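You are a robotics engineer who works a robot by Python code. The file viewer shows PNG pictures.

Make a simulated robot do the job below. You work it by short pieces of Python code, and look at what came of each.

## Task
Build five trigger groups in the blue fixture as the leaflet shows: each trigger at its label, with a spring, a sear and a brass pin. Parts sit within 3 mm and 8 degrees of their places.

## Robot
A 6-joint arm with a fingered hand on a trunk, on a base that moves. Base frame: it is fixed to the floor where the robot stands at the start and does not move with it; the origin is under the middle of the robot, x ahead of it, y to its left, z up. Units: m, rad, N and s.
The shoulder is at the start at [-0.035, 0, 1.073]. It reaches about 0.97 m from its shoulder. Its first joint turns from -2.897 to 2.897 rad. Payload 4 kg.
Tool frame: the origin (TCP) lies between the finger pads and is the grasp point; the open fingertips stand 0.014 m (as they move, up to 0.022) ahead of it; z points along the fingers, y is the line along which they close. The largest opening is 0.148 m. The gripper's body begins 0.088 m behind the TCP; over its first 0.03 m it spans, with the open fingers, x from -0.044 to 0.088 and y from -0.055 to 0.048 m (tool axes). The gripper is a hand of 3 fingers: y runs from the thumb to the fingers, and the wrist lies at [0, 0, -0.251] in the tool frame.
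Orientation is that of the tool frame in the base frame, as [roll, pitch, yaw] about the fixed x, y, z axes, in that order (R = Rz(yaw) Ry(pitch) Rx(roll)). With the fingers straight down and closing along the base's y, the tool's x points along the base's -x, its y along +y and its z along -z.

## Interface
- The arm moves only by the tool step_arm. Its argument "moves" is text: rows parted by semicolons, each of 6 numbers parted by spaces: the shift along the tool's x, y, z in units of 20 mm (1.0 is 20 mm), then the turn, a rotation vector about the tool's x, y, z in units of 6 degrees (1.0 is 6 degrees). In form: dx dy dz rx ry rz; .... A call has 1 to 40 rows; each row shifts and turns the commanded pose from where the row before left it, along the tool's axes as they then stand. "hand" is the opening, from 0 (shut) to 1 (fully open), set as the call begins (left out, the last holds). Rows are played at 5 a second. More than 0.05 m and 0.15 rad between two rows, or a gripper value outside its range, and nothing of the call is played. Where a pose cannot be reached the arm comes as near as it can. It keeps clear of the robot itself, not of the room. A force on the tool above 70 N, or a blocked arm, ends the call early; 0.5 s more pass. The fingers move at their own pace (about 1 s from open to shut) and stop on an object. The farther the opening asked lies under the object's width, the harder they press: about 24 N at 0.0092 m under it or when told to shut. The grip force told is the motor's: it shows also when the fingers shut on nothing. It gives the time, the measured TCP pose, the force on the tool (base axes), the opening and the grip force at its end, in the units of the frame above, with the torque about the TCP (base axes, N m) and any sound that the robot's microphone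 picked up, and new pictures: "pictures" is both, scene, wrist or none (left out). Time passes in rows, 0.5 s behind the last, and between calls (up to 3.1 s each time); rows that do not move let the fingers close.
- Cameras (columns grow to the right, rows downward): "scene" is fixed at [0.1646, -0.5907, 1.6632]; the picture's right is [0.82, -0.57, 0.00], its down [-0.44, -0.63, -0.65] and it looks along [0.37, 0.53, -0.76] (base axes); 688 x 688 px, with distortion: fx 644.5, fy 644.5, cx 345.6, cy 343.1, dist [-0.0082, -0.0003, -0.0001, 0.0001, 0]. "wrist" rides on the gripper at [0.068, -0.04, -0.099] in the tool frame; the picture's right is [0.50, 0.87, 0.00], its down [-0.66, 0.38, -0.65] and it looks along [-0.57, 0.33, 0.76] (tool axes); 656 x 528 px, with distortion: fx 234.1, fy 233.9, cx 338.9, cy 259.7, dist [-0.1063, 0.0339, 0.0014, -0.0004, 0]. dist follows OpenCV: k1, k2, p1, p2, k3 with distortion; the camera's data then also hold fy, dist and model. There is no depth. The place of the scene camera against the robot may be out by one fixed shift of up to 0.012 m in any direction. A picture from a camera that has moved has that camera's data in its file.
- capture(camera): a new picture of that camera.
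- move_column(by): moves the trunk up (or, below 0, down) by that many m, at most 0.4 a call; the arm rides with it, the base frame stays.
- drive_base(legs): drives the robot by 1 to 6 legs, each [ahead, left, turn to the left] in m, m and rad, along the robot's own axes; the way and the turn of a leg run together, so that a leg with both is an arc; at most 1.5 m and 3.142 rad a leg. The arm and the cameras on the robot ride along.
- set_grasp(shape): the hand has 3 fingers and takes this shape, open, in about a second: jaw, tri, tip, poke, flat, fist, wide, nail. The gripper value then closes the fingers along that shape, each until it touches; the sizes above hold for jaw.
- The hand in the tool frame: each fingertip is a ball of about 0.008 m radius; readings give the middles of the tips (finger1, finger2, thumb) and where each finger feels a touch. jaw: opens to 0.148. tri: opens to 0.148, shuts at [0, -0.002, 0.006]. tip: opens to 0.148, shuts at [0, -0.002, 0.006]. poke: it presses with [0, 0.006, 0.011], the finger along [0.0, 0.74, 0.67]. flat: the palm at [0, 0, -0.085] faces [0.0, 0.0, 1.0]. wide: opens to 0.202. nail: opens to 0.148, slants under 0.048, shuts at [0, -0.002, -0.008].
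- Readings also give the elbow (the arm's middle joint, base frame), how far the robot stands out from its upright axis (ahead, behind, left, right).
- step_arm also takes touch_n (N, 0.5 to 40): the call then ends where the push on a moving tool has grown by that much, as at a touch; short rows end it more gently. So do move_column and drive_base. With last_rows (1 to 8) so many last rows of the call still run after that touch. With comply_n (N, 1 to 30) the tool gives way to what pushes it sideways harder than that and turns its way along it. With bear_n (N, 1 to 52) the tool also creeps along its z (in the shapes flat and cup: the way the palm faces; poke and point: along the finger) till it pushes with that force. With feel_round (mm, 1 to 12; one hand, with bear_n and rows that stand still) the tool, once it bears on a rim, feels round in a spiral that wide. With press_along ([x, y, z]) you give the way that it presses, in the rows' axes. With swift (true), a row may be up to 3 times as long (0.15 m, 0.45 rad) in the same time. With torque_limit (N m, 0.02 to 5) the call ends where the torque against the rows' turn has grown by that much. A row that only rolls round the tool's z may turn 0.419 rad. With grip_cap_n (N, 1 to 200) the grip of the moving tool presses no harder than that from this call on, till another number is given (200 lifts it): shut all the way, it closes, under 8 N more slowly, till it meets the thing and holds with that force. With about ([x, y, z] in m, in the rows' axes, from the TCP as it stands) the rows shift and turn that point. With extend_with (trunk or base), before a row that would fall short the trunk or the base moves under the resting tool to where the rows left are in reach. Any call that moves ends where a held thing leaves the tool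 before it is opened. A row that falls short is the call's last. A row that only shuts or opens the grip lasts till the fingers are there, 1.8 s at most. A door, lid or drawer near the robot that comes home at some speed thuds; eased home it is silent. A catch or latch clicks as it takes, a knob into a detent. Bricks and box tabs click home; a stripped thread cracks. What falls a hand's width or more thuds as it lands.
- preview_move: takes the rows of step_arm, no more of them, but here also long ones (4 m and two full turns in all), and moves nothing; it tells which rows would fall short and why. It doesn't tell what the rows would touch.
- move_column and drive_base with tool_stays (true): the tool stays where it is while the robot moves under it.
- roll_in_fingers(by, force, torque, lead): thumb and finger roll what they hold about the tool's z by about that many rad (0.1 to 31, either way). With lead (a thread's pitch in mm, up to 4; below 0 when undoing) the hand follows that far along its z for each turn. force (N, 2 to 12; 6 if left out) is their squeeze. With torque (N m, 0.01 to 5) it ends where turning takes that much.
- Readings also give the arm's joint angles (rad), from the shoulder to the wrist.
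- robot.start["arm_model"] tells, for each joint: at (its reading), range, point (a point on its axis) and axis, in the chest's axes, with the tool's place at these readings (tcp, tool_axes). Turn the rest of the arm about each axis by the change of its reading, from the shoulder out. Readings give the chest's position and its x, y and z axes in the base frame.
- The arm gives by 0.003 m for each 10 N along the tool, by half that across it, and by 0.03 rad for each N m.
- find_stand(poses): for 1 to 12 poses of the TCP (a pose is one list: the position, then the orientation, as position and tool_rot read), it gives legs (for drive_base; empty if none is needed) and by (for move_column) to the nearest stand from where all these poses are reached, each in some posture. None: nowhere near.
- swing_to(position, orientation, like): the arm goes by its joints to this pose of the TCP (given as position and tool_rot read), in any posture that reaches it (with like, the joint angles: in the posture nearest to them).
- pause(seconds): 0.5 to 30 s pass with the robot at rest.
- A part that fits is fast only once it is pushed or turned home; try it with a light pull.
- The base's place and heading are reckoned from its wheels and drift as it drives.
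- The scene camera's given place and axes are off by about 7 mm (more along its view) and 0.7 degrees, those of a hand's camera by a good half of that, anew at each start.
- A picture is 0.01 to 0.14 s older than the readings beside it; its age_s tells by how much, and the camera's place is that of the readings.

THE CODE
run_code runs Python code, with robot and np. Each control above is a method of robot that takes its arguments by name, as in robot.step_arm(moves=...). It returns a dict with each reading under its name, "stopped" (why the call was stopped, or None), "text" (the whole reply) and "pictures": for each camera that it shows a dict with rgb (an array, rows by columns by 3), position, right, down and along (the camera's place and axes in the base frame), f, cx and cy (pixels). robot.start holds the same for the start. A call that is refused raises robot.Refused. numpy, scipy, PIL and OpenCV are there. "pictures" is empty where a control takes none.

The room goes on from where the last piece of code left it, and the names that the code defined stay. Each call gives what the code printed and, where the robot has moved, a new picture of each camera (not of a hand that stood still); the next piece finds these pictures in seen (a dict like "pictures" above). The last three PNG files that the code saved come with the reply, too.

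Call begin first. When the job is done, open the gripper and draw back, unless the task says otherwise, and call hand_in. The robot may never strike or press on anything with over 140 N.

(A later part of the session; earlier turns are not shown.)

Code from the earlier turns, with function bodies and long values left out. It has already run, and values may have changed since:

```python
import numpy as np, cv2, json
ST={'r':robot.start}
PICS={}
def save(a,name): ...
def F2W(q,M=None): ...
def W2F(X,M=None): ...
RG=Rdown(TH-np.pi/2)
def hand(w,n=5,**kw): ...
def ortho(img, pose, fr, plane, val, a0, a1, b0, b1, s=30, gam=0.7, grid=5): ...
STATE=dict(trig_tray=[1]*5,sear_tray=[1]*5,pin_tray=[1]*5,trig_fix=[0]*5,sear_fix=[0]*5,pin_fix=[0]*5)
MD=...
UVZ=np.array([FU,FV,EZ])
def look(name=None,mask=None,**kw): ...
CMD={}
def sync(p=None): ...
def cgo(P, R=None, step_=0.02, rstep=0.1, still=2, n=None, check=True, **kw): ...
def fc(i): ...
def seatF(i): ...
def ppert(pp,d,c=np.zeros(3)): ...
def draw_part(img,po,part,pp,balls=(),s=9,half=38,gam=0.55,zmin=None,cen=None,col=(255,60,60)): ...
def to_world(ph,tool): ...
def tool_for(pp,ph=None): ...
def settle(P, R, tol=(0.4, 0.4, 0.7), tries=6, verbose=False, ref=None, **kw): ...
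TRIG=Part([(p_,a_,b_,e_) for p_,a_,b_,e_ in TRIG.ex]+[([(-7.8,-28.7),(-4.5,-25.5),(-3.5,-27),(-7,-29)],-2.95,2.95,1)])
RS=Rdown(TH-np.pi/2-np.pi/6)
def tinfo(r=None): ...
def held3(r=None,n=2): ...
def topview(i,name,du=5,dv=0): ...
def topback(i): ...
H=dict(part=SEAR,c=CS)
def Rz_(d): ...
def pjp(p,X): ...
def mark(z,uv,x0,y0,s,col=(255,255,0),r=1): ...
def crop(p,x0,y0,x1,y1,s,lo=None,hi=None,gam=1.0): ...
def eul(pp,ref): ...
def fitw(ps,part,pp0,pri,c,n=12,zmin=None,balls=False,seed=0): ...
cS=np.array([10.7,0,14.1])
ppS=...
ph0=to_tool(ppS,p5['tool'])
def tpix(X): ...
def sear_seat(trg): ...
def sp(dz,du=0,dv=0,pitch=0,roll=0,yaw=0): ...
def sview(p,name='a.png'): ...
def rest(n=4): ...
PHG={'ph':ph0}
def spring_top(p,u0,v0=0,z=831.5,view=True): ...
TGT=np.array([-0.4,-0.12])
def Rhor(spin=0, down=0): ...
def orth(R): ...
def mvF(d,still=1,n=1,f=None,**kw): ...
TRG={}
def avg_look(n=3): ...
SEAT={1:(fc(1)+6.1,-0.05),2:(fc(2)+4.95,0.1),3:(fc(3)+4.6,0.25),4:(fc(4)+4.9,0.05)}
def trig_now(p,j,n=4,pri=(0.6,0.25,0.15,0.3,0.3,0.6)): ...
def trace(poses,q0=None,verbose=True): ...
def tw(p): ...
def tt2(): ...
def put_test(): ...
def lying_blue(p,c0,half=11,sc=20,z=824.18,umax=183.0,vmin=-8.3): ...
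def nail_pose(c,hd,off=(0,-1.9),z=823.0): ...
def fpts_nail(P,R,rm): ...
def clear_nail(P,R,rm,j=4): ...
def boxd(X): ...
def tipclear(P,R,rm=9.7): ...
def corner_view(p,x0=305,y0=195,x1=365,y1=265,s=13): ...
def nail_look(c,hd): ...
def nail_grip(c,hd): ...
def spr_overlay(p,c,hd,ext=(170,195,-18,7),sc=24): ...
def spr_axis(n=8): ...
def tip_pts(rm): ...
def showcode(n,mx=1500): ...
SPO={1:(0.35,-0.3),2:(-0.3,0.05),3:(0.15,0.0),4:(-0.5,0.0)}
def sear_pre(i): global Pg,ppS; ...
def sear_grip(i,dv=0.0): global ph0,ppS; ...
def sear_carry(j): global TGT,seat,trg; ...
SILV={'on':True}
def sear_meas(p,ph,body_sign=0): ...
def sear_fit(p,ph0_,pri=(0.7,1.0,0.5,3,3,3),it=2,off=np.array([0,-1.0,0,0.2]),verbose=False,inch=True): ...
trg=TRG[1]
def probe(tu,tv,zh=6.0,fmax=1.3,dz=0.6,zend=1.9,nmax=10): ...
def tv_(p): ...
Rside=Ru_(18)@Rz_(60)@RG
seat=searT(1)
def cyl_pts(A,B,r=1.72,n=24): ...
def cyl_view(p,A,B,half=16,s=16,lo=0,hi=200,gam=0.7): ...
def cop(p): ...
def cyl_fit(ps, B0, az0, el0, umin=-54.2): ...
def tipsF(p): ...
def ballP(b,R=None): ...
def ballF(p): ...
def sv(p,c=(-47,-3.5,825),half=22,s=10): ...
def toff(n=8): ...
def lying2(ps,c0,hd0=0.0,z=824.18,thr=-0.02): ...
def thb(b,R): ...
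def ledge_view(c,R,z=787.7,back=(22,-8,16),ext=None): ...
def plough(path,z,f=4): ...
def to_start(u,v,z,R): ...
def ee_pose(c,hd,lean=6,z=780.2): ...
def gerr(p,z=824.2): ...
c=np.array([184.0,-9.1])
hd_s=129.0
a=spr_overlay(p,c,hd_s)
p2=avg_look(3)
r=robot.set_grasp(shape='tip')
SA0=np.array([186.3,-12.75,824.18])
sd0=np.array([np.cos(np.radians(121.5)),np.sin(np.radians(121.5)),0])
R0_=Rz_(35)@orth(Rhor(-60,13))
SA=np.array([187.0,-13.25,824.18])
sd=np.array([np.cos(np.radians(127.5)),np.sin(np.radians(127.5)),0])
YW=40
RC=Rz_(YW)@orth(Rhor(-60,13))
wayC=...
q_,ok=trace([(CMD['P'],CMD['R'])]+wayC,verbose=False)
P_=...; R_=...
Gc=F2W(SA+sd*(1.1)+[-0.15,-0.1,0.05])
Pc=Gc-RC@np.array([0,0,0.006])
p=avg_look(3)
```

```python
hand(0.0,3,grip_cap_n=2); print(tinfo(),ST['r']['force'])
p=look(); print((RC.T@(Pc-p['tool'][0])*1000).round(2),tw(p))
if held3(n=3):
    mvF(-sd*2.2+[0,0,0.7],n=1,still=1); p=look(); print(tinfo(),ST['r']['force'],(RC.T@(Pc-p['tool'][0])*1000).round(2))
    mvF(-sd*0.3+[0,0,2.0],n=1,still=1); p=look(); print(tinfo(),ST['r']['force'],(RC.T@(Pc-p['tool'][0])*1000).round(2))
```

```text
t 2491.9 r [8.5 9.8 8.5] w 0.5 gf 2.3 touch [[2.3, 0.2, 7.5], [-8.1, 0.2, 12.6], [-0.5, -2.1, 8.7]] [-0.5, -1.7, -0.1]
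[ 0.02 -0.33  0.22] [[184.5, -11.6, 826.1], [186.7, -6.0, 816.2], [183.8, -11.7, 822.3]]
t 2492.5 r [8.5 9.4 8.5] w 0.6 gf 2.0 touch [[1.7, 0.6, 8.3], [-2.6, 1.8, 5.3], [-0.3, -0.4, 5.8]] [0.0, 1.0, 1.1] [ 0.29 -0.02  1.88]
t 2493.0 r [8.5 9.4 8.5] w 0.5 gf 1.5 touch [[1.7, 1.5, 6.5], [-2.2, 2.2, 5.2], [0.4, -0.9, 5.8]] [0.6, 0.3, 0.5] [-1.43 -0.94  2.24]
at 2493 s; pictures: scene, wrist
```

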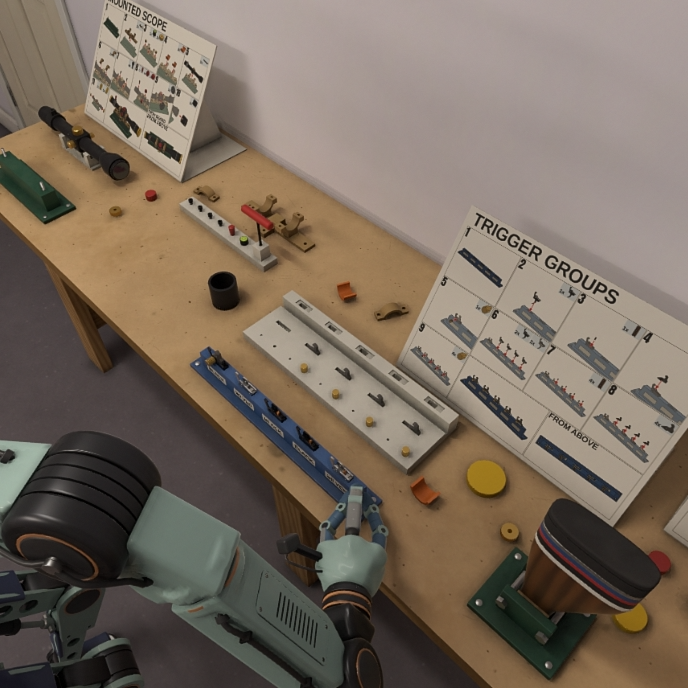

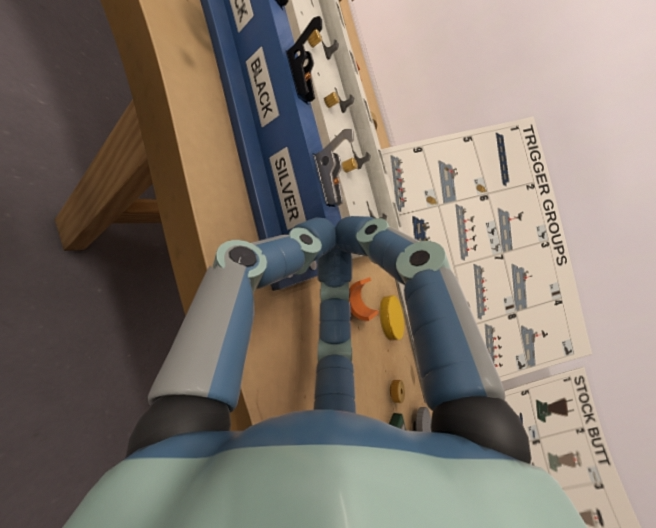

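```python
cgo(F2W((192,-14,850)),RC,step_=0.005,still=0); print(tinfo()); assert held3(n=3)
cgo(F2W((190,0,880)),Rz_(YW)@orth(Rhor(-60,50)),step_=0.01,rstep=0.09,still=0); print(tinfo()); assert held3(n=3)
cgo(F2W((175,45,885)),RS,step_=0.01,rstep=0.09,still=0); print(tinfo()); assert held3(n=3)
m,g=spr_axis(10)
cgo(F2W((fc(1)-6,45,885)),RS,step_=0.02,still=0); assert held3(n=3)
cgo(F2W((fc(1)-6,40,880)),Rside,step_=0.01,rstep=0.09,still=3); assert held3(n=3)
s2=avg_look(3); print(tinfo(),s2['q'])
pp,inf=fitw([s2],TRIG,TRG[1],(1.0,0.4,0.4,1.0,2.0,1.0),np.array([3,0,5.]),zmin=0.5,n=8)
print((W2F(pp[1])-[fc(1)-1.1,0,MD['bz']]).round(2),eul(pp,seatF(1)).round(1),inf['inl'],inf['n'])
save(np.hstack([draw_part(s2['rgb'],s2['pose'],TRIG,k,s=7,half=48,zmin=0.5,gam=0.7) for k in (TRG[1],pp)])[::-1,::-1].copy(),'b.png')
save(ortho(s2['rgb'],s2['pose'],F2W,'v',-5.1,fc(1)-30,fc(1)+30,815,860,s=16),'a.png'); print(SEAT)
```

```text
t 2494.5 r [8.2 9.4 8.5] w 0.6 gf 2.2 touch [[1.2, 1.5, 7.0], [-1.7, 1.5, 4.8], [-1.0, -0.8, 5.8]]
t 2496.7 r [8.5 9.4 8.5] w 1.5 gf 2.2 touch [[0.7, 0.6, 5.5], [-1.8, 1.5, 5.3], [-0.1, -0.8, 4.7]]
t 2498.8 r [7.7 9.4 8.5] w 1.5 gf 1.7 touch [[0.8, 1.4, 5.8], [-2.0, 1.3, 6.8], [0.4, -1.6, 5.6]]
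10 [[1.15, 0.94, 5.92], [-1.94, 1.06, 6.05], [0.36, -1.0, 6.03]] tilt vec [-0.6 -0.2] [[7.1, 2.8, 5.2], [-8.3, 4.5, 5.1], [0.3, -8.5, 6.5]]
t 2509.4 r [7.6 9.4 8.5] w 1.4 gf 2.0 touch [[0.9, 1.7, 5.7], [-1.5, 0.7, 5.6], [-0.2, -2.2, 6.5]] {'n': 716, 'inl': 0.88, 'd': [-0.3, 0.4, -0.5, -0.0, 1.1, -1.2], 'sd': [0.07, 0.13, 0.11]}
[0.41 0.24 0.19] [-0.3 -0.6 -0. ] 0.72 387
{1: (np.float64(-65.92043316096499), -0.05), 2: (np.float64(4.95), 0.1), 3: (np.float64(76.62043316096498), 0.25), 4: (np.float64(148.94086632192997), 0.05)}
at 2509 s; pictures: scene, wrist, b.png, a.png
```

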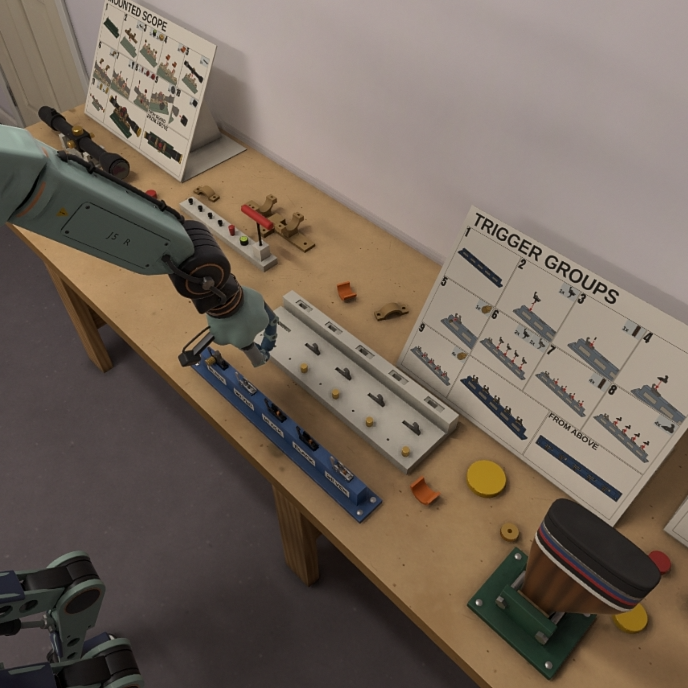

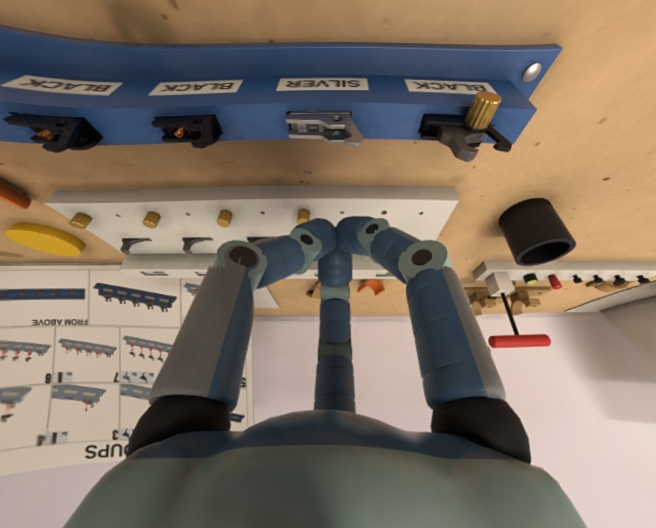

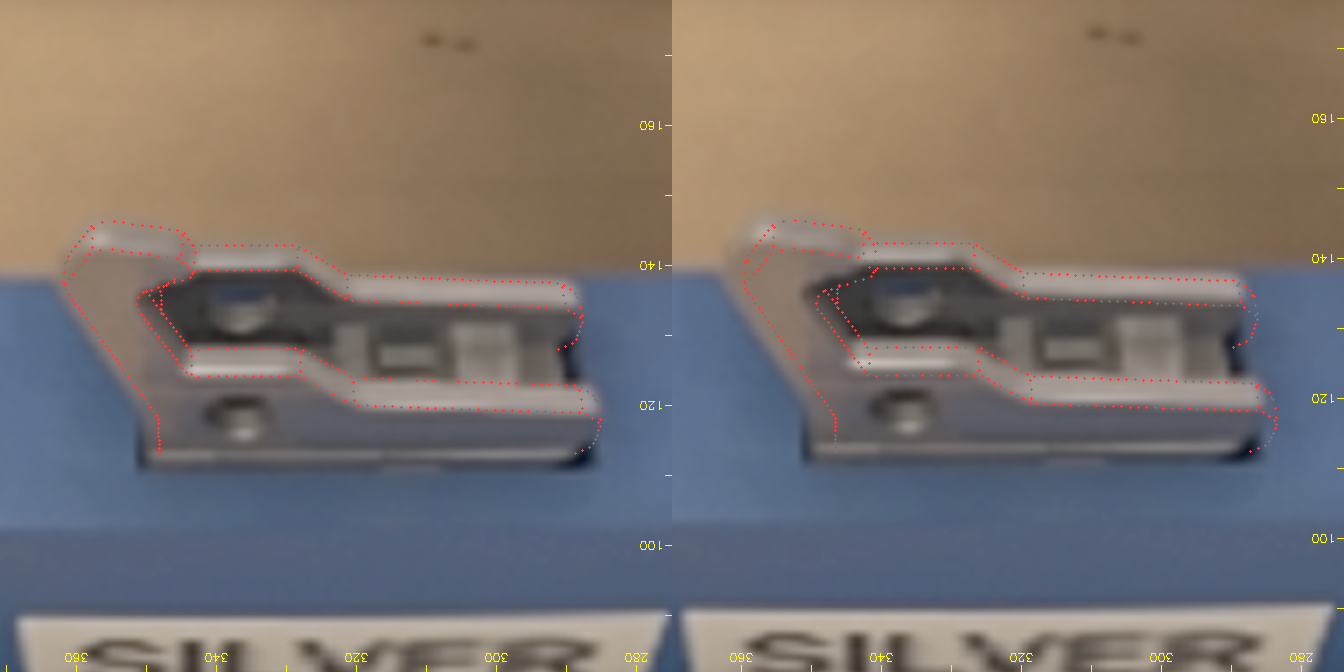

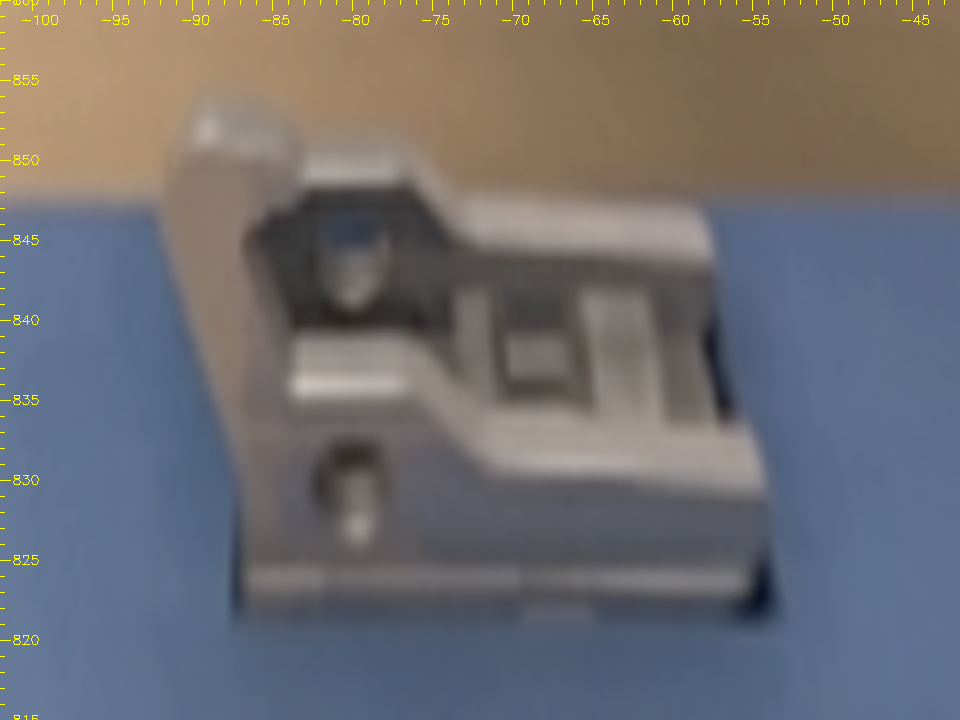

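```python
TRG[1]=ppert(seatF(1),np.array([0.35,0.2,0,0,0,0])); print(W2F(TRG[1][1]),W2F(pp[1]))
SEAT[1]=(-66.85,0.2)
so=np.array([-0.45,0.25,0])/1000
cgo(F2W((fc(1),35,885)),RS,step_=0.01,rstep=0.09,still=0); assert held3(n=3)
cgo(F2W((*SEAT[1],874))-RS@so,RS,step_=0.01,still=2); print(tinfo()); assert held3(n=3)
p=sync(); CMD['R']=RS.copy()
p,e=settle(F2W((*SEAT[1],855))-RS@so,RS,tol=(0.6,0.6,1.2),step_=0.005,tries=4); print(e.round(2))
m,g=spr_axis(10); p=avg_look(4)
z=crop(p,320,225,350,258,24,gam=0.6); al=np.linspace(0,6.283,24)
z=mark(z,tpix(np.array([so+np.array([1.72*np.cos(a),1.72*np.sin(a),4.8])/1000 for a in al])),320,225,24,r=1,col=(255,0,0))
save(z,'a.png')
```

```text
[-72.7705   0.2001 822.4624] [-72.7055   0.243  822.6573]
t 2514.5 r [7.6 9.4 8.5] w 1.4 gf 2.2 touch [[0.6, 1.6, 5.7], [-1.8, 1.1, 6.3], [-0.6, -1.0, 5.4]]
[-0.    0.12 -0.55]
10 [[0.89, 0.98, 6.2], [-2.01, 0.97, 5.99], [-0.0, -1.08, 5.93]] tilt vec [1.  0.9] [[8.9, 3.5, 5.8], [-8.2, 5.4, 5.9], [0.3, -8.5, 6.5]]
at 2519 s; pictures: scene, wrist, a.png
```

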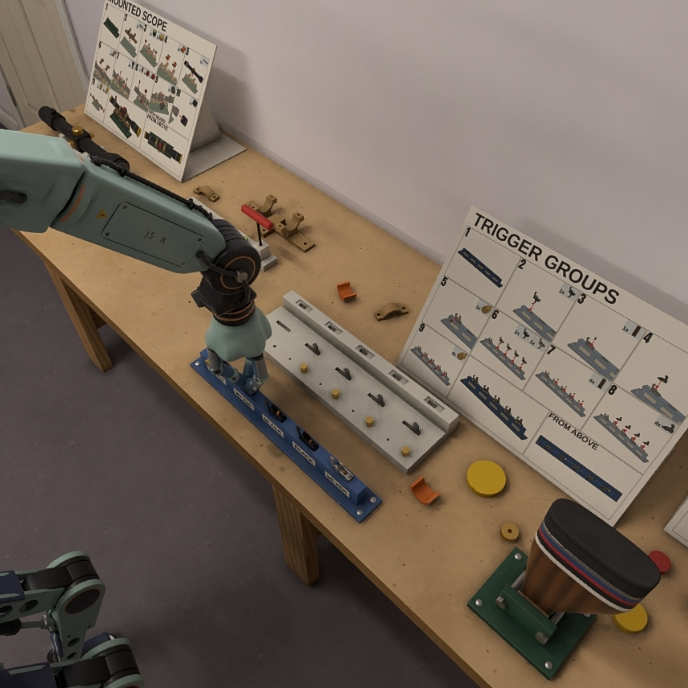

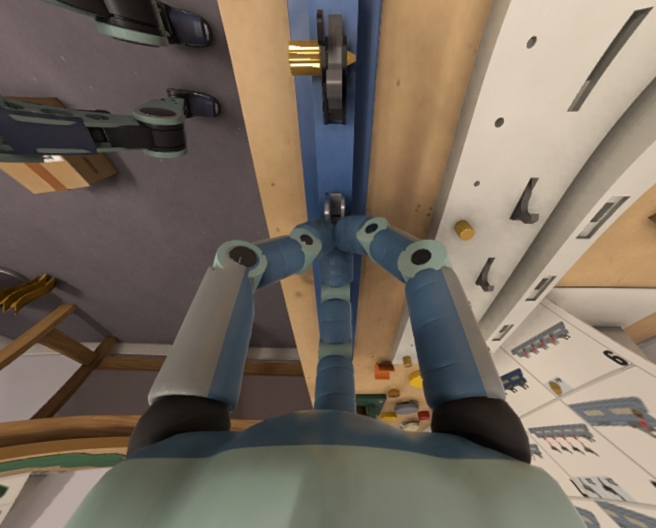

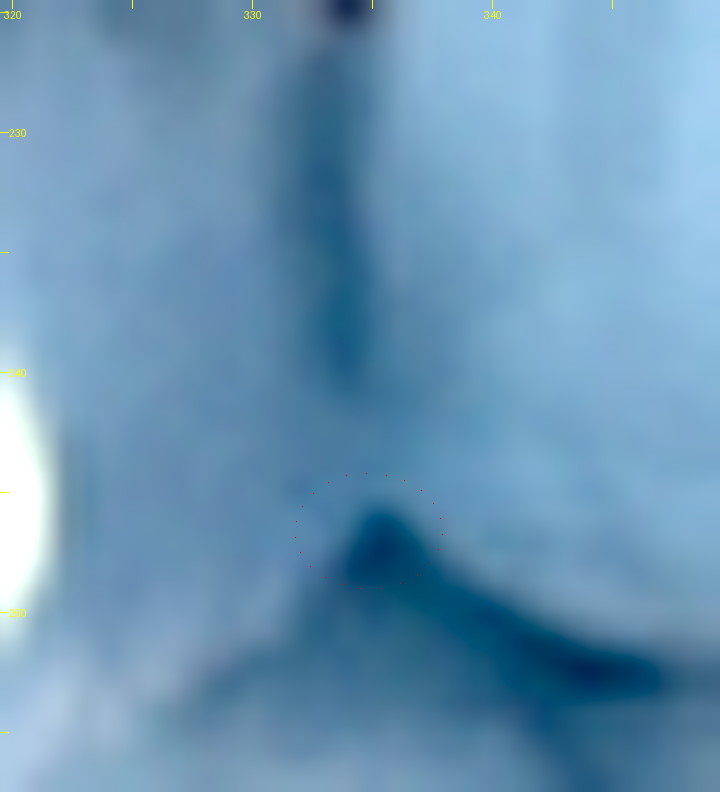

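```python
so=np.array([-0.35,0.3,0])/1000
p,e=settle(F2W((*SEAT[1],848.7))-RS@so,RS,tol=(0.45,0.35,0.7),step_=0.002,tries=9,verbose=True); print(tinfo(),p['q'])
pp,balls=trig_now(p,1); print('seat by fit',W2F(pp[0]@np.array([6.,0,4])/1000+pp[1]).round(2))
p=avg_look(2); e=(UVZ@(p['tool'][0]+p['tool'][1]@so-F2W((*SEAT[1],848.7)))*1000); print(e.round(2),rest(2),tinfo())
save(draw_part(p['rgb'],p['pose'],TRIG,TRG[1],balls,s=10,half=40,zmin=0.5,gam=0.7),'a.png')
```

```text
e [ 0.87  0.05 -0.41] [-1.6 -4.1  3.8] 0.91 [-0.37, 0.08, -0.07]
  e [-0.17 -0.02 -0.23] [-1.5 -5.1  3.2] 0.91 [0.19, -0.24, -0.01]
t 2520.9 r [8.  8.9 8.5] w 1.5 gf 2.5 touch [[1.0, 0.2, 5.5], [-2.3, 1.3, 5.7], [-0.1, -1.2, 5.4]] {'n': 502, 'inl': 0.91, 'd': [-0.0, 0.2, -0.0, -0.6, 0.3, 0.2], 'sd': [0.11, 0.28, 0.21]}
trigger now [ 0.84  0.42 -0.01] [0.6 0.  0.1] 0.46 221
seat by fit [-66.27   0.48 826.45]
[-0.17 -0.02 -0.24] [ 0.18 -0.38  0.14] t 2521.6 r [8.  8.9 8.5] w 1.5 gf 2.1 touch [[0.9, 1.1, 6.8], [-2.9, 0.2, 5.7], [0.2, -1.4, 6.3]]
at 2522 s; pictures: scene, wrist, a.png
```

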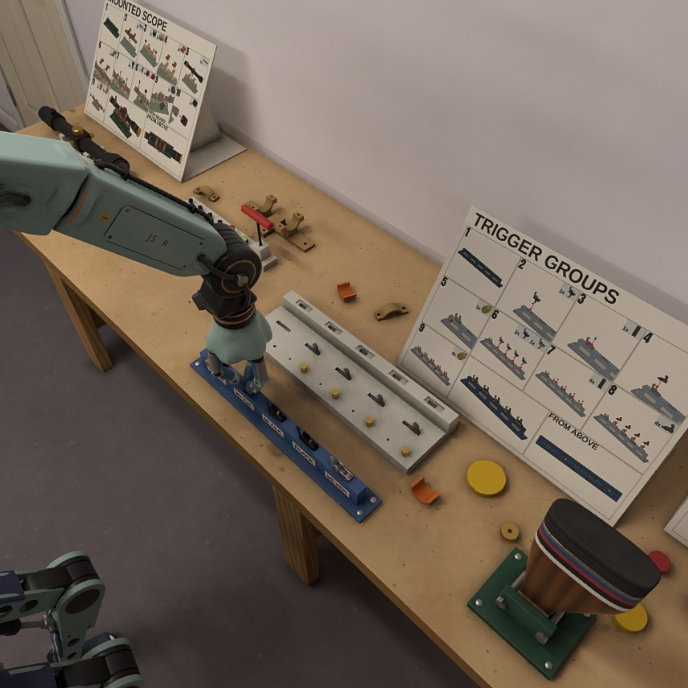

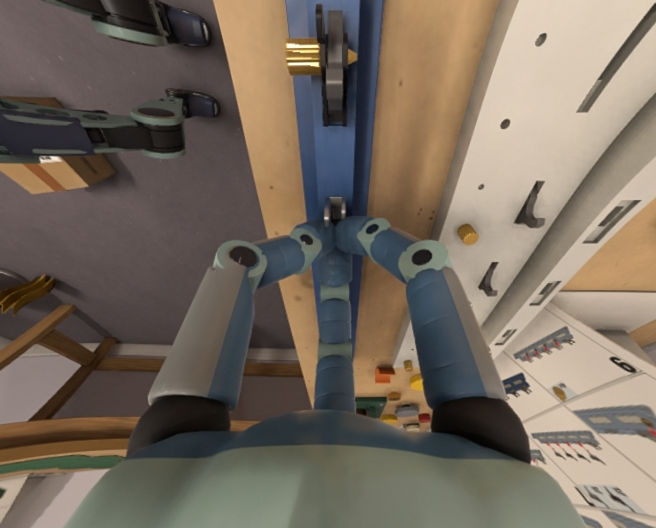

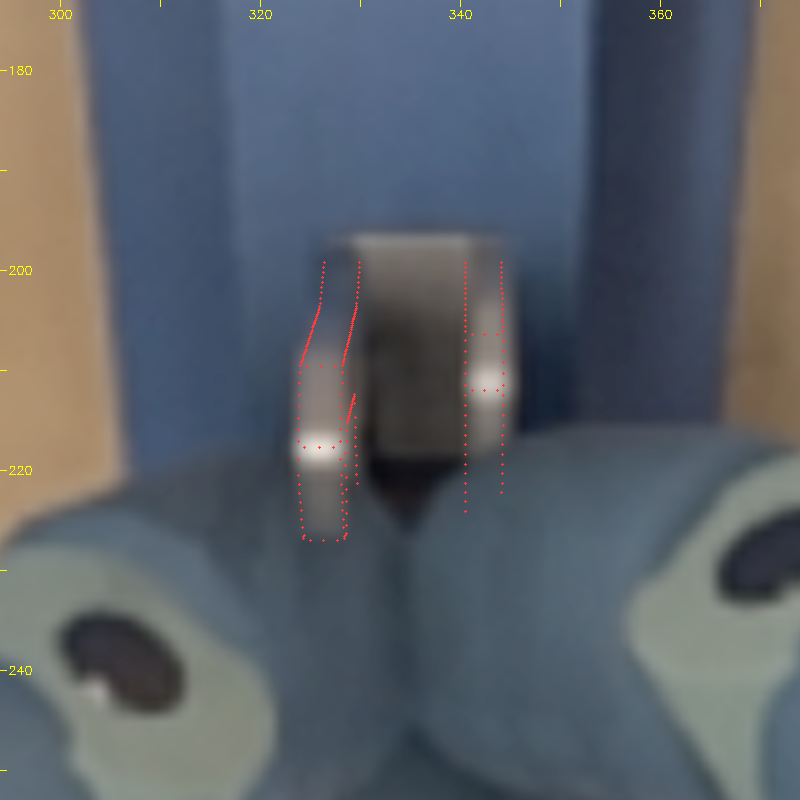

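```python
hand(0.05,3); print(tinfo()); 
if ST['r']['stopped']: print(ST['r']['stopped']); sync()
hand(0.05,2)
cgo(CMD['P']+[0,0,0.008],step_=0.003,still=0)
cgo(F2W((SEAT[1][0]+12,0,878)),RS,still=2,step_=0.01,hand=0.2); pa=avg_look(3)
cgo(F2W((fc(1)+2,35,885)),Rside,step_=0.012,rstep=0.1,still=3); pb=avg_look(3)
A=(*SEAT[1],821.1); B=(*SEAT[1],831.5)
save(np.hstack([cyl_view(k,A,B,half=16,s=14,hi=170)[::-1,::-1] for k in (pa,pb)]).copy(),'a.png')
```

```text
t 2522.9 r [11.8 10.8 10.3] w 6.2 gf 0.0 touch None
at 2529 s; pictures: scene, wrist, a.png
```

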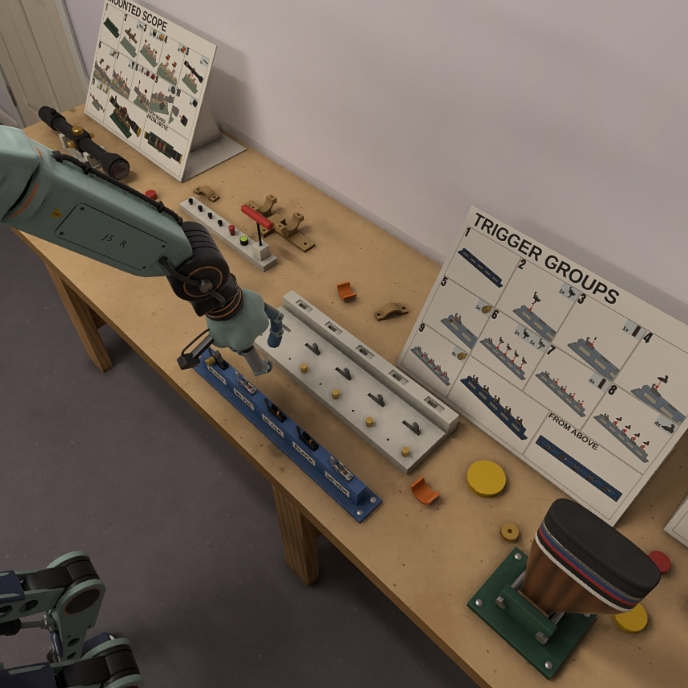

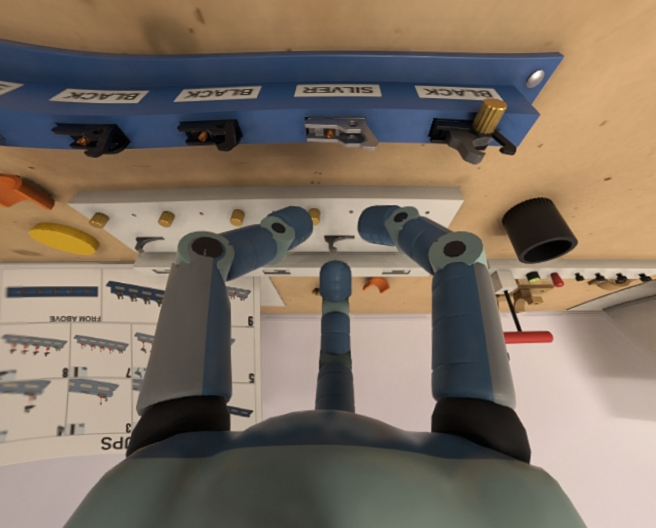

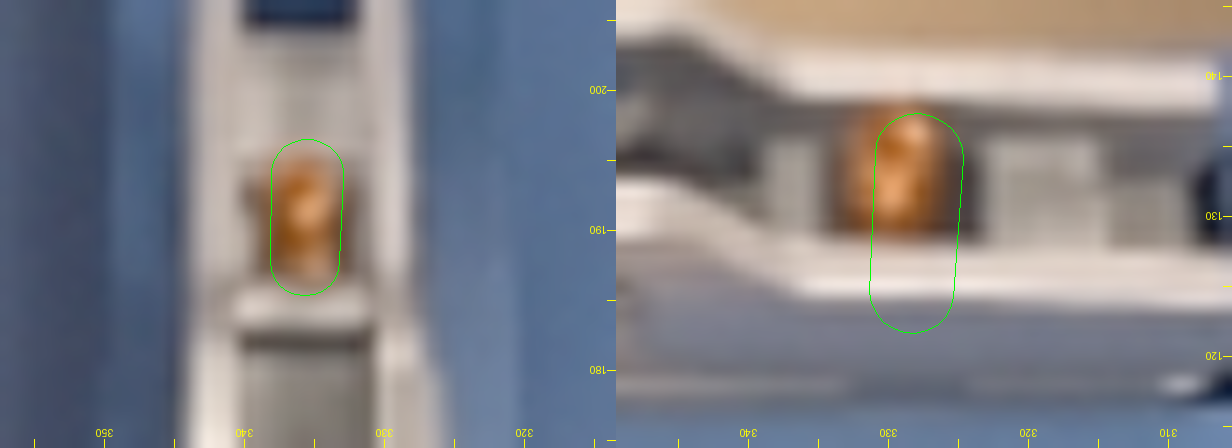

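```python
cgo(F2W((fc(1),20,890)),RG,step_=0.012,rstep=0.12,still=0)
q=topview(1,'tv1c',du=5); q=avg_look(3); PICS['tv1c']=q; print(W2F(q['pose'][1]).round(1),q['q'])
c,d,img=spring_top(q,-67.5); print(c.round(2),round(d,2))
save(ortho(q['rgb'],q['pose'],F2W,'z',829.5,-92,-50,-9,9,28,0.7),'a.png')
pp,inf=fitw([q,pb],TRIG,TRG[1],(0.8,0.4,0.3,1.0,1.0,1.0),np.array([3,0,5.]),zmin=0.5,n=8)
print((W2F(pp[1])-[fc(1)-1.1,0,MD['bz']]).round(2),eul(pp,seatF(1)).round(1),inf['inl'],inf['n'])
print({j:(W2F(TRG[j][1])-[fc(j)-1.1,0,MD['bz']]).round(2) for j in TRG},SPO)
save(img,'b.png')
```

```text
[-66.8   0.2 905.3] {'n': 145, 'inl': 0.89, 'd': [0.0, 0.5, -0.1, 0.4, 0.7, -1.5], 'sd': [0.16, 0.9, 0.21]}
[-67.17  -3.51] 2.86
[-0.01  0.27  0.1 ] [ 0.1 -0.1 -0.1] 0.58 806
{2: array([0.05, 0.1 , 0.  ]), 3: array([-0.3 ,  0.25,  0.  ]), 1: array([0.35, 0.2 , 0.  ]), 4: array([0.  , 0.05, 0.  ])} {1: (0.35, -0.3), 2: (-0.3, 0.05), 3: (0.15, 0.0), 4: (-0.5, 0.0)}
at 2541 s; pictures: scene, wrist, a.png, b.png
```

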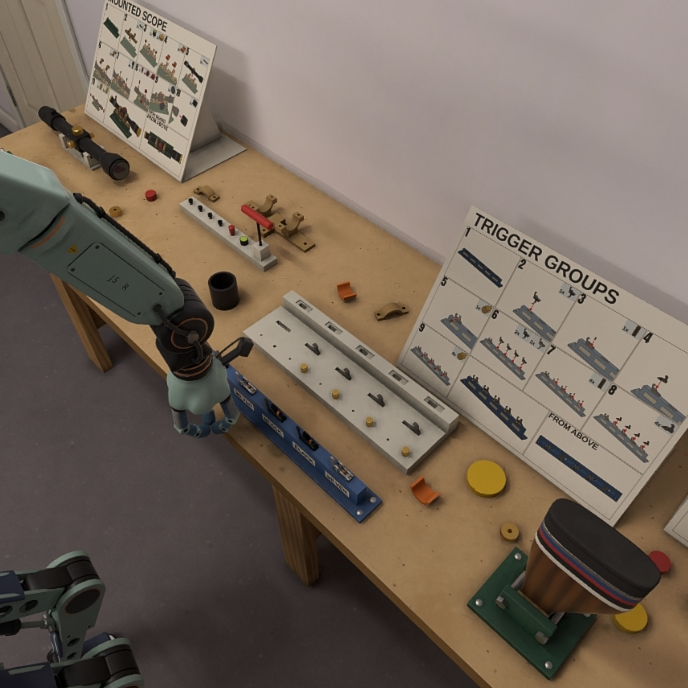

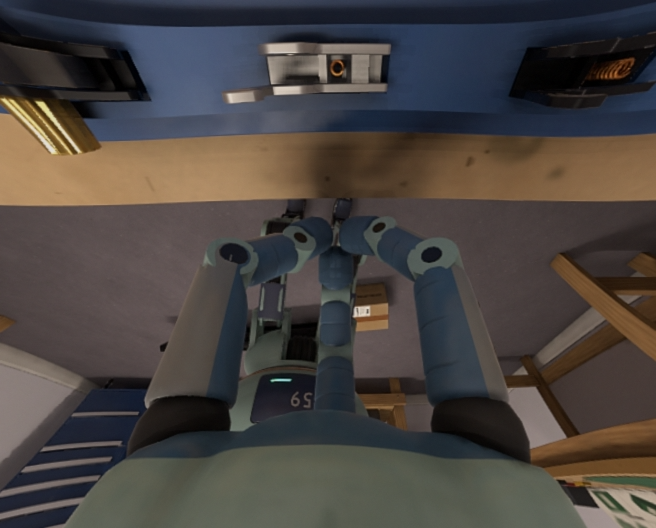

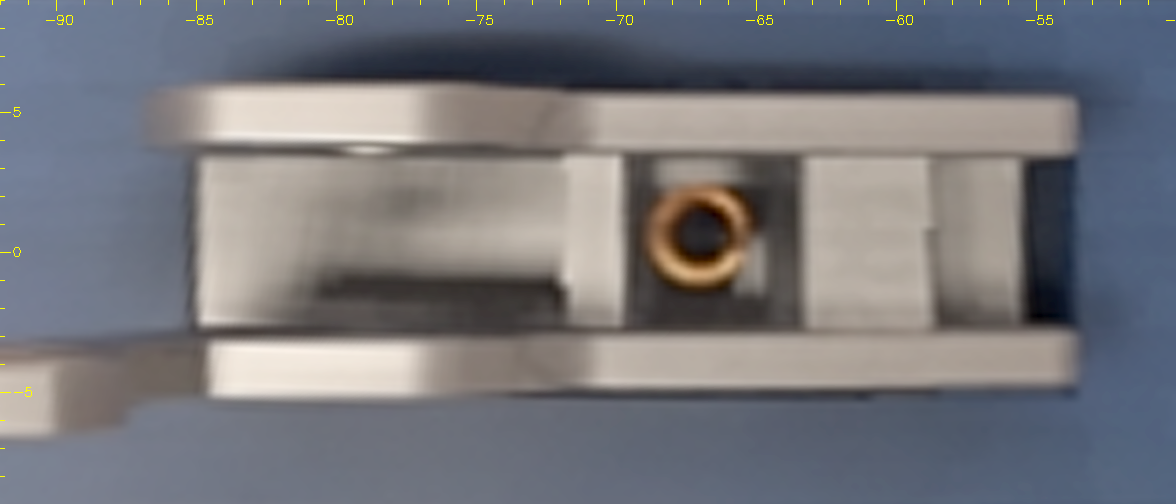

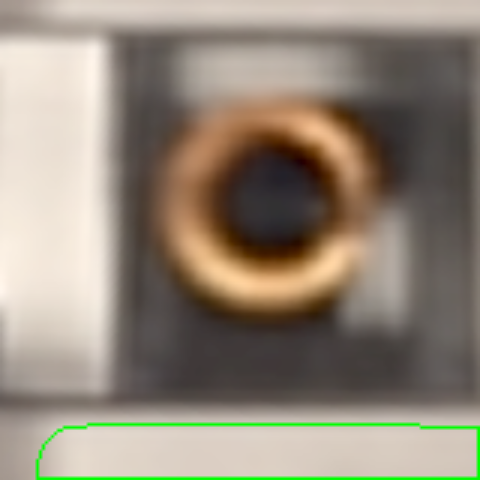

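```python
TRG[1]=ppert(seatF(1),np.array([0.4,0.33,0,0,0,0])); SPO[1]=(-0.45,0.15)
topback(1); SILV['on']=False
p,pw=sear_pre(1)
for c_ in (cS,np.array([8.5,0,20.5]),np.array([-3.3,0,4.1]),np.array([-13,0,-3.])):
    print(c_,(ppS[0].T@(pw[0]@c_/1000+pw[1]-ppS[1])*1000-c_).round(2))
print(eul(pw,ppS).round(1))
z=crop(p,312,150,358,250,9,lo=5,hi=230,gam=0.7)
pts=np.array([ppS[0]@np.array([u,v,zz])/1000+ppS[1] for u,zz in [(-3.3,4.15),(4.2,19.8),(8.3,22),(13.1,19.3)] for v in (-2.62,2.62)])
save(np.hstack([z,mark(z,pjp(p,pts),312,150,9,col=(255,0,0),r=2)]),'a.png')
```

```text
[0.31 0.19 0.4 ] [-68.81  60.01 815.34] {'n': 644, 'inl': 0.88, 'd': [-0.8, 0.6, 0.2, -0.5, -0.1, -0.7], 'sd': [0.09, 0.17, 0.11]} t 2553.3 r [14.4 16.5 16.3] w 14.5 gf 0.0 touch None
res [-0.04 -0.27  0.12 -0.01  0.    0.12  0.    0.08  0.    0.05 -0.   -0.1   0.02 -0.06] [-1.21  0.68 -0.49  0.09] [0.89 2.4 ]
fit d [ 0.49  1.29  0.05 -6.07 -2.24 -0.6 ]
[10.7  0.  14.1] [0.49 1.29 0.05]
[ 8.5  0.  20.5] [ 0.24  1.99 -0.07]
[-3.3  0.   4.1] [ 0.88  0.35 -0.44]
[-13.   0.  -3.] [ 1.16 -0.32 -0.77]
[-0.5 -2.3 -6.1]
at 2553 s; pictures: scene, wrist, a.png
```

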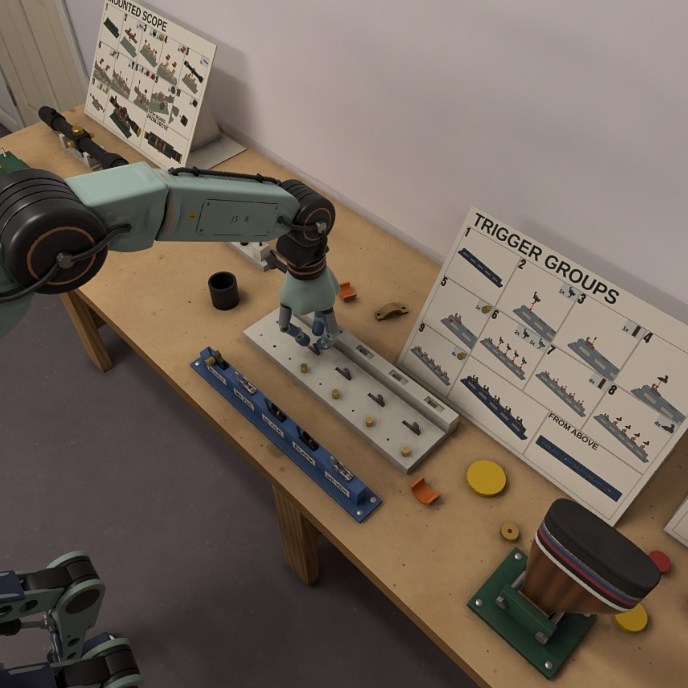

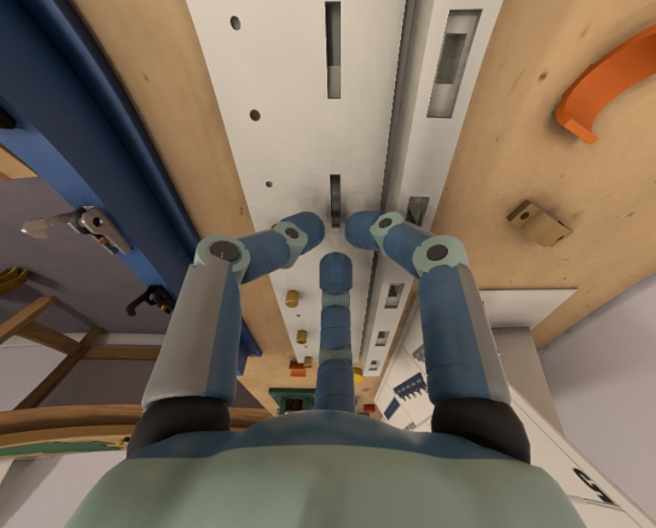

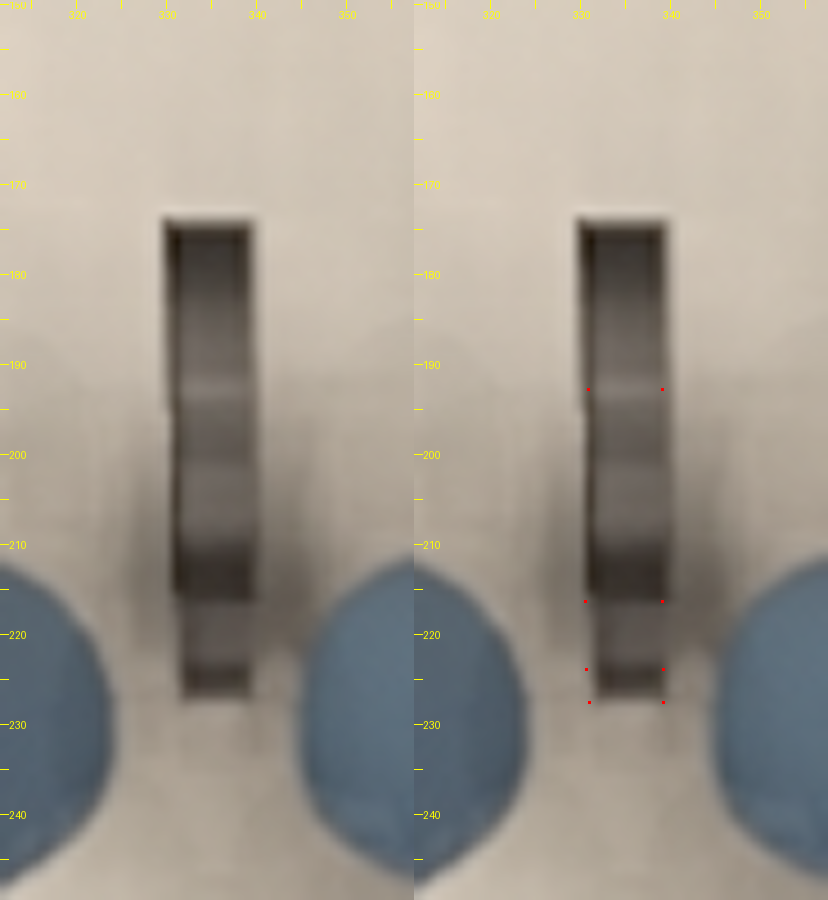

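```python
def sear_take(i,dv):
    p3,p5=sear_grip(i,dv)
    assert held3(n=3)
    ok=mvF((0,0,11),n=5,still=2,f=2.5); print('lift',ok,tinfo()); assert held3(n=3)
    p=avg_look(3); ph,d=sear_fit(p,ph0,it=3,verbose=True); print('d',d.round(2)); H['ph']=ph
    z=crop(p,312,160,358,260,9,lo=5,hi=230,gam=0.7); pw=to_world(ph,p['tool'])
    pts=np.array([pw[0]@np.array([u,v,zz])/1000+pw[1] for u,zz in [(-14.2,-3.4),(-3.3,4.15),(4.2,19.8),(13.1,19.3)] for v in (-2.62,2.62)])
    save(np.hstack([z,mark(z,pjp(p,pts),312,160,9,col=(255,0,0),r=2)]),'a.png'); return p
p=sear_take(1,0.3)
```

```text
e [1.44 0.64 0.97] [ 3.1 -5.2  1.4] 0.88 [-0.18, 0.11, 0.23]
  e [-0.65 -0.89 -1.03] [ 2.9 -5.5  1.5] 0.9 [0.09, 0.41, 0.48]
  e [0.08 0.02 0.08] [ 3.  -5.7  1.5] 0.87 [0.04, -0.04, -0.67]
t 2557.2 r [14.4 16.5 16.3] w 14.5 gf 0.0 touch None [-0.12  0.07  0.37]
t 2559.9 r [10.7 10.5  8.3] w 2.0 gf 2.8 touch [[2.1, 2.0, 4.4], [-3.2, 2.4, 5.0], [0.2, -3.4, 7.2]]
t 2560.6 r [10.7 10.5  8.3] w 2.0 gf 3.0 touch [[3.0, 2.0, 5.4], [-2.7, 2.8, 5.1], [0.3, -2.9, 6.9]] [-68.85  60.11 815.3 ] [-0.24 -0.33  0.02]
lift True t 2562.9 r [10.7 10.5  8.3] w 1.5 gf 2.9 touch [[3.8, 1.9, 5.5], [-2.3, 2.4, 6.1], [0.5, -1.6, 5.8]]
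res [ 0.15 -0.25 -0.06  0.03 -0.   -0.16  0.    0.1   0.    0.12 -0.23  0.1   0.21 -0.14] [ 0.42 -0.67  0.19 -0.17] [2.08 0.6 ]
d [-0.02  0.59  0.14 -3.12 -0.04 -0.41]
at 2563 s; pictures: scene, wrist, a.png
```

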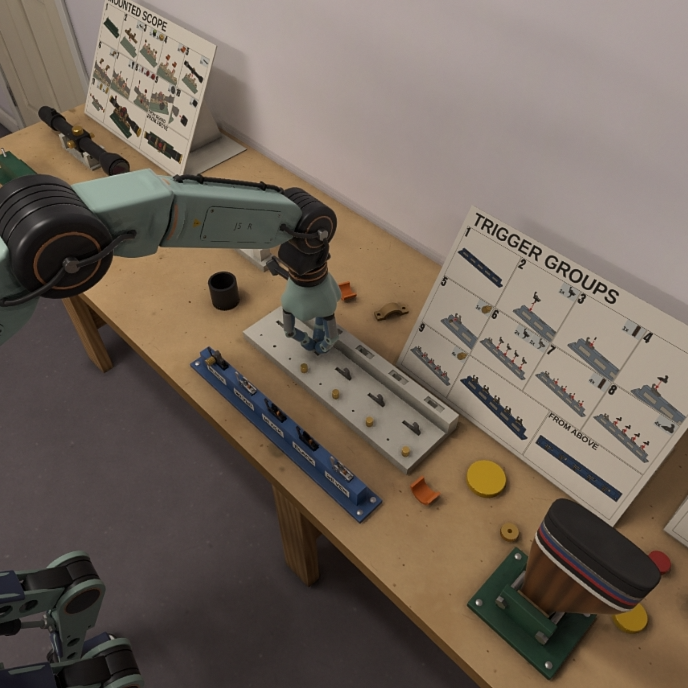

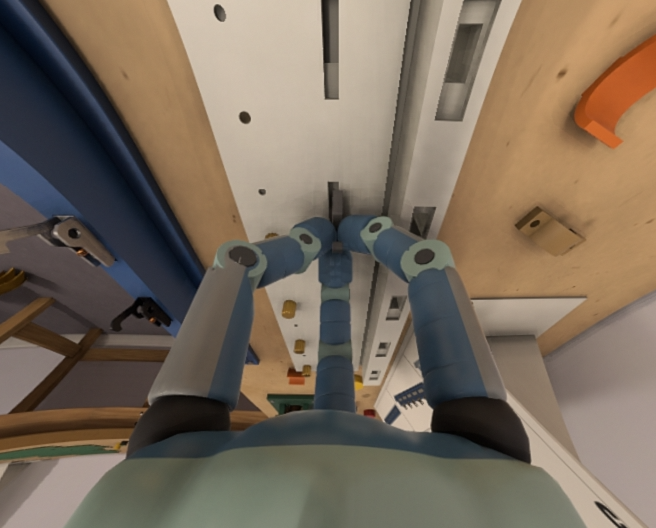

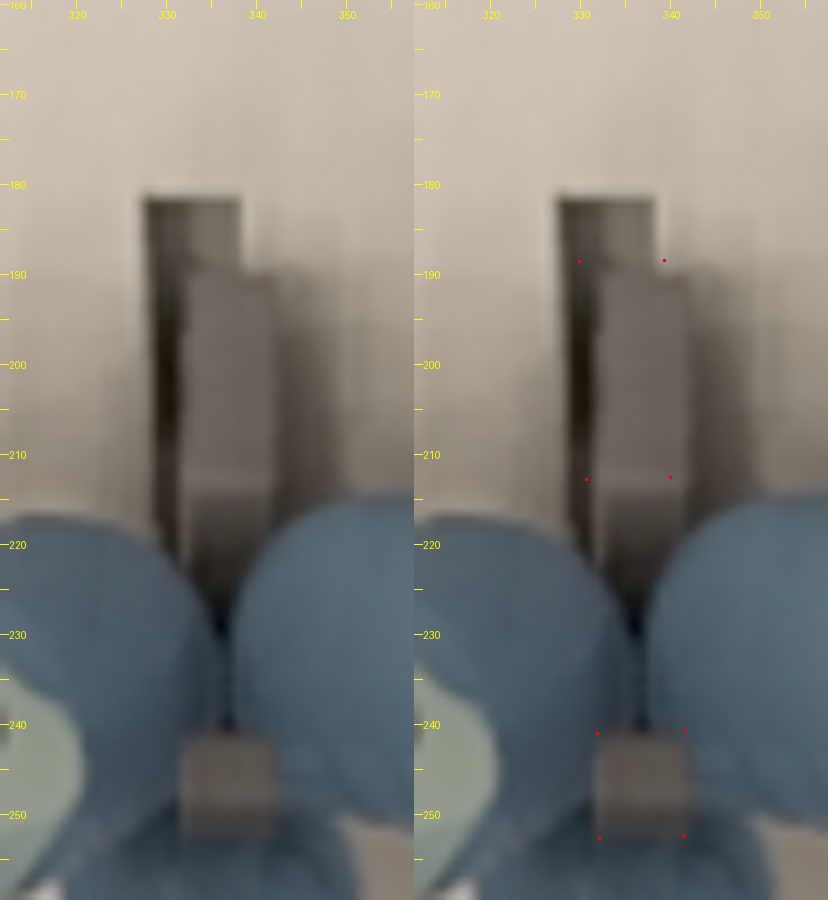

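```python
def sear_free(j,dv0=0.0):
    global trg,seat,TGT
    STATE['sear_tray'][j]=0; trg=TRG[j]; seat=sear_seat(trg); SILV['on']=False
    H['ph']=ppert(ph0,np.array([0,dv0,0,0,0,0.]),cS)
    cgo(np.r_[CMD['P'][:2],0.888],step_=0.01,still=0)
    Ph,Rh=tool_for(sp(36,-38,0.5,pitch=-6))
    cgo(np.r_[Ph[:2],0.889],Rh,step_=0.015,still=0); cgo(Ph,Rh,still=3); assert held3(n=3); print(tinfo())
    p=avg_look(4); base=H['ph']
    for k in range(2):
        ph,d=sear_fit(p,base,verbose=True,it=3,inch=False); print(d.round(2),eul(to_world(ph,p['tool']),seat).round(1))
        base=ppert(base,np.array([0,d[1],0,0,0,0.]),cS)
    H['ph']=ph; PHG['ph']=ph; save(sview(p),'a.png'); return p
p=sear_free(1,1.0)
```

```text
t 2568.2 r [ 9.6 10.   9.4] w 1.6 gf 3.0 touch [[3.0, 2.1, 6.1], [-4.4, 2.0, 5.7], [0.9, -3.4, 6.1]]
res [-0.05  0.15 -0.22 -0.16  0.13  0.    0.56  0.   -0.14 -0.01 -0.17  0.08  0.22 -0.08] [ 0.48 -0.69  0.17 -0.08] [0.57 0.62]
[ 0.64 -0.47  0.21  2.93 -2.11 -5.41] [-5.4 -7.8  3.7]
res [ 0.    0.11 -0.14 -0.18  0.08  0.    0.55  0.01 -0.27  0.01 -0.18  0.07  0.24 -0.07] [ 0.47 -0.69  0.17 -0.07] [0.58 0.62]
[ 0.65  0.02  0.21  3.02 -2.11 -5.21] [-5.2 -7.8  3.8]
at 2568 s; pictures: scene, wrist, a.png
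```

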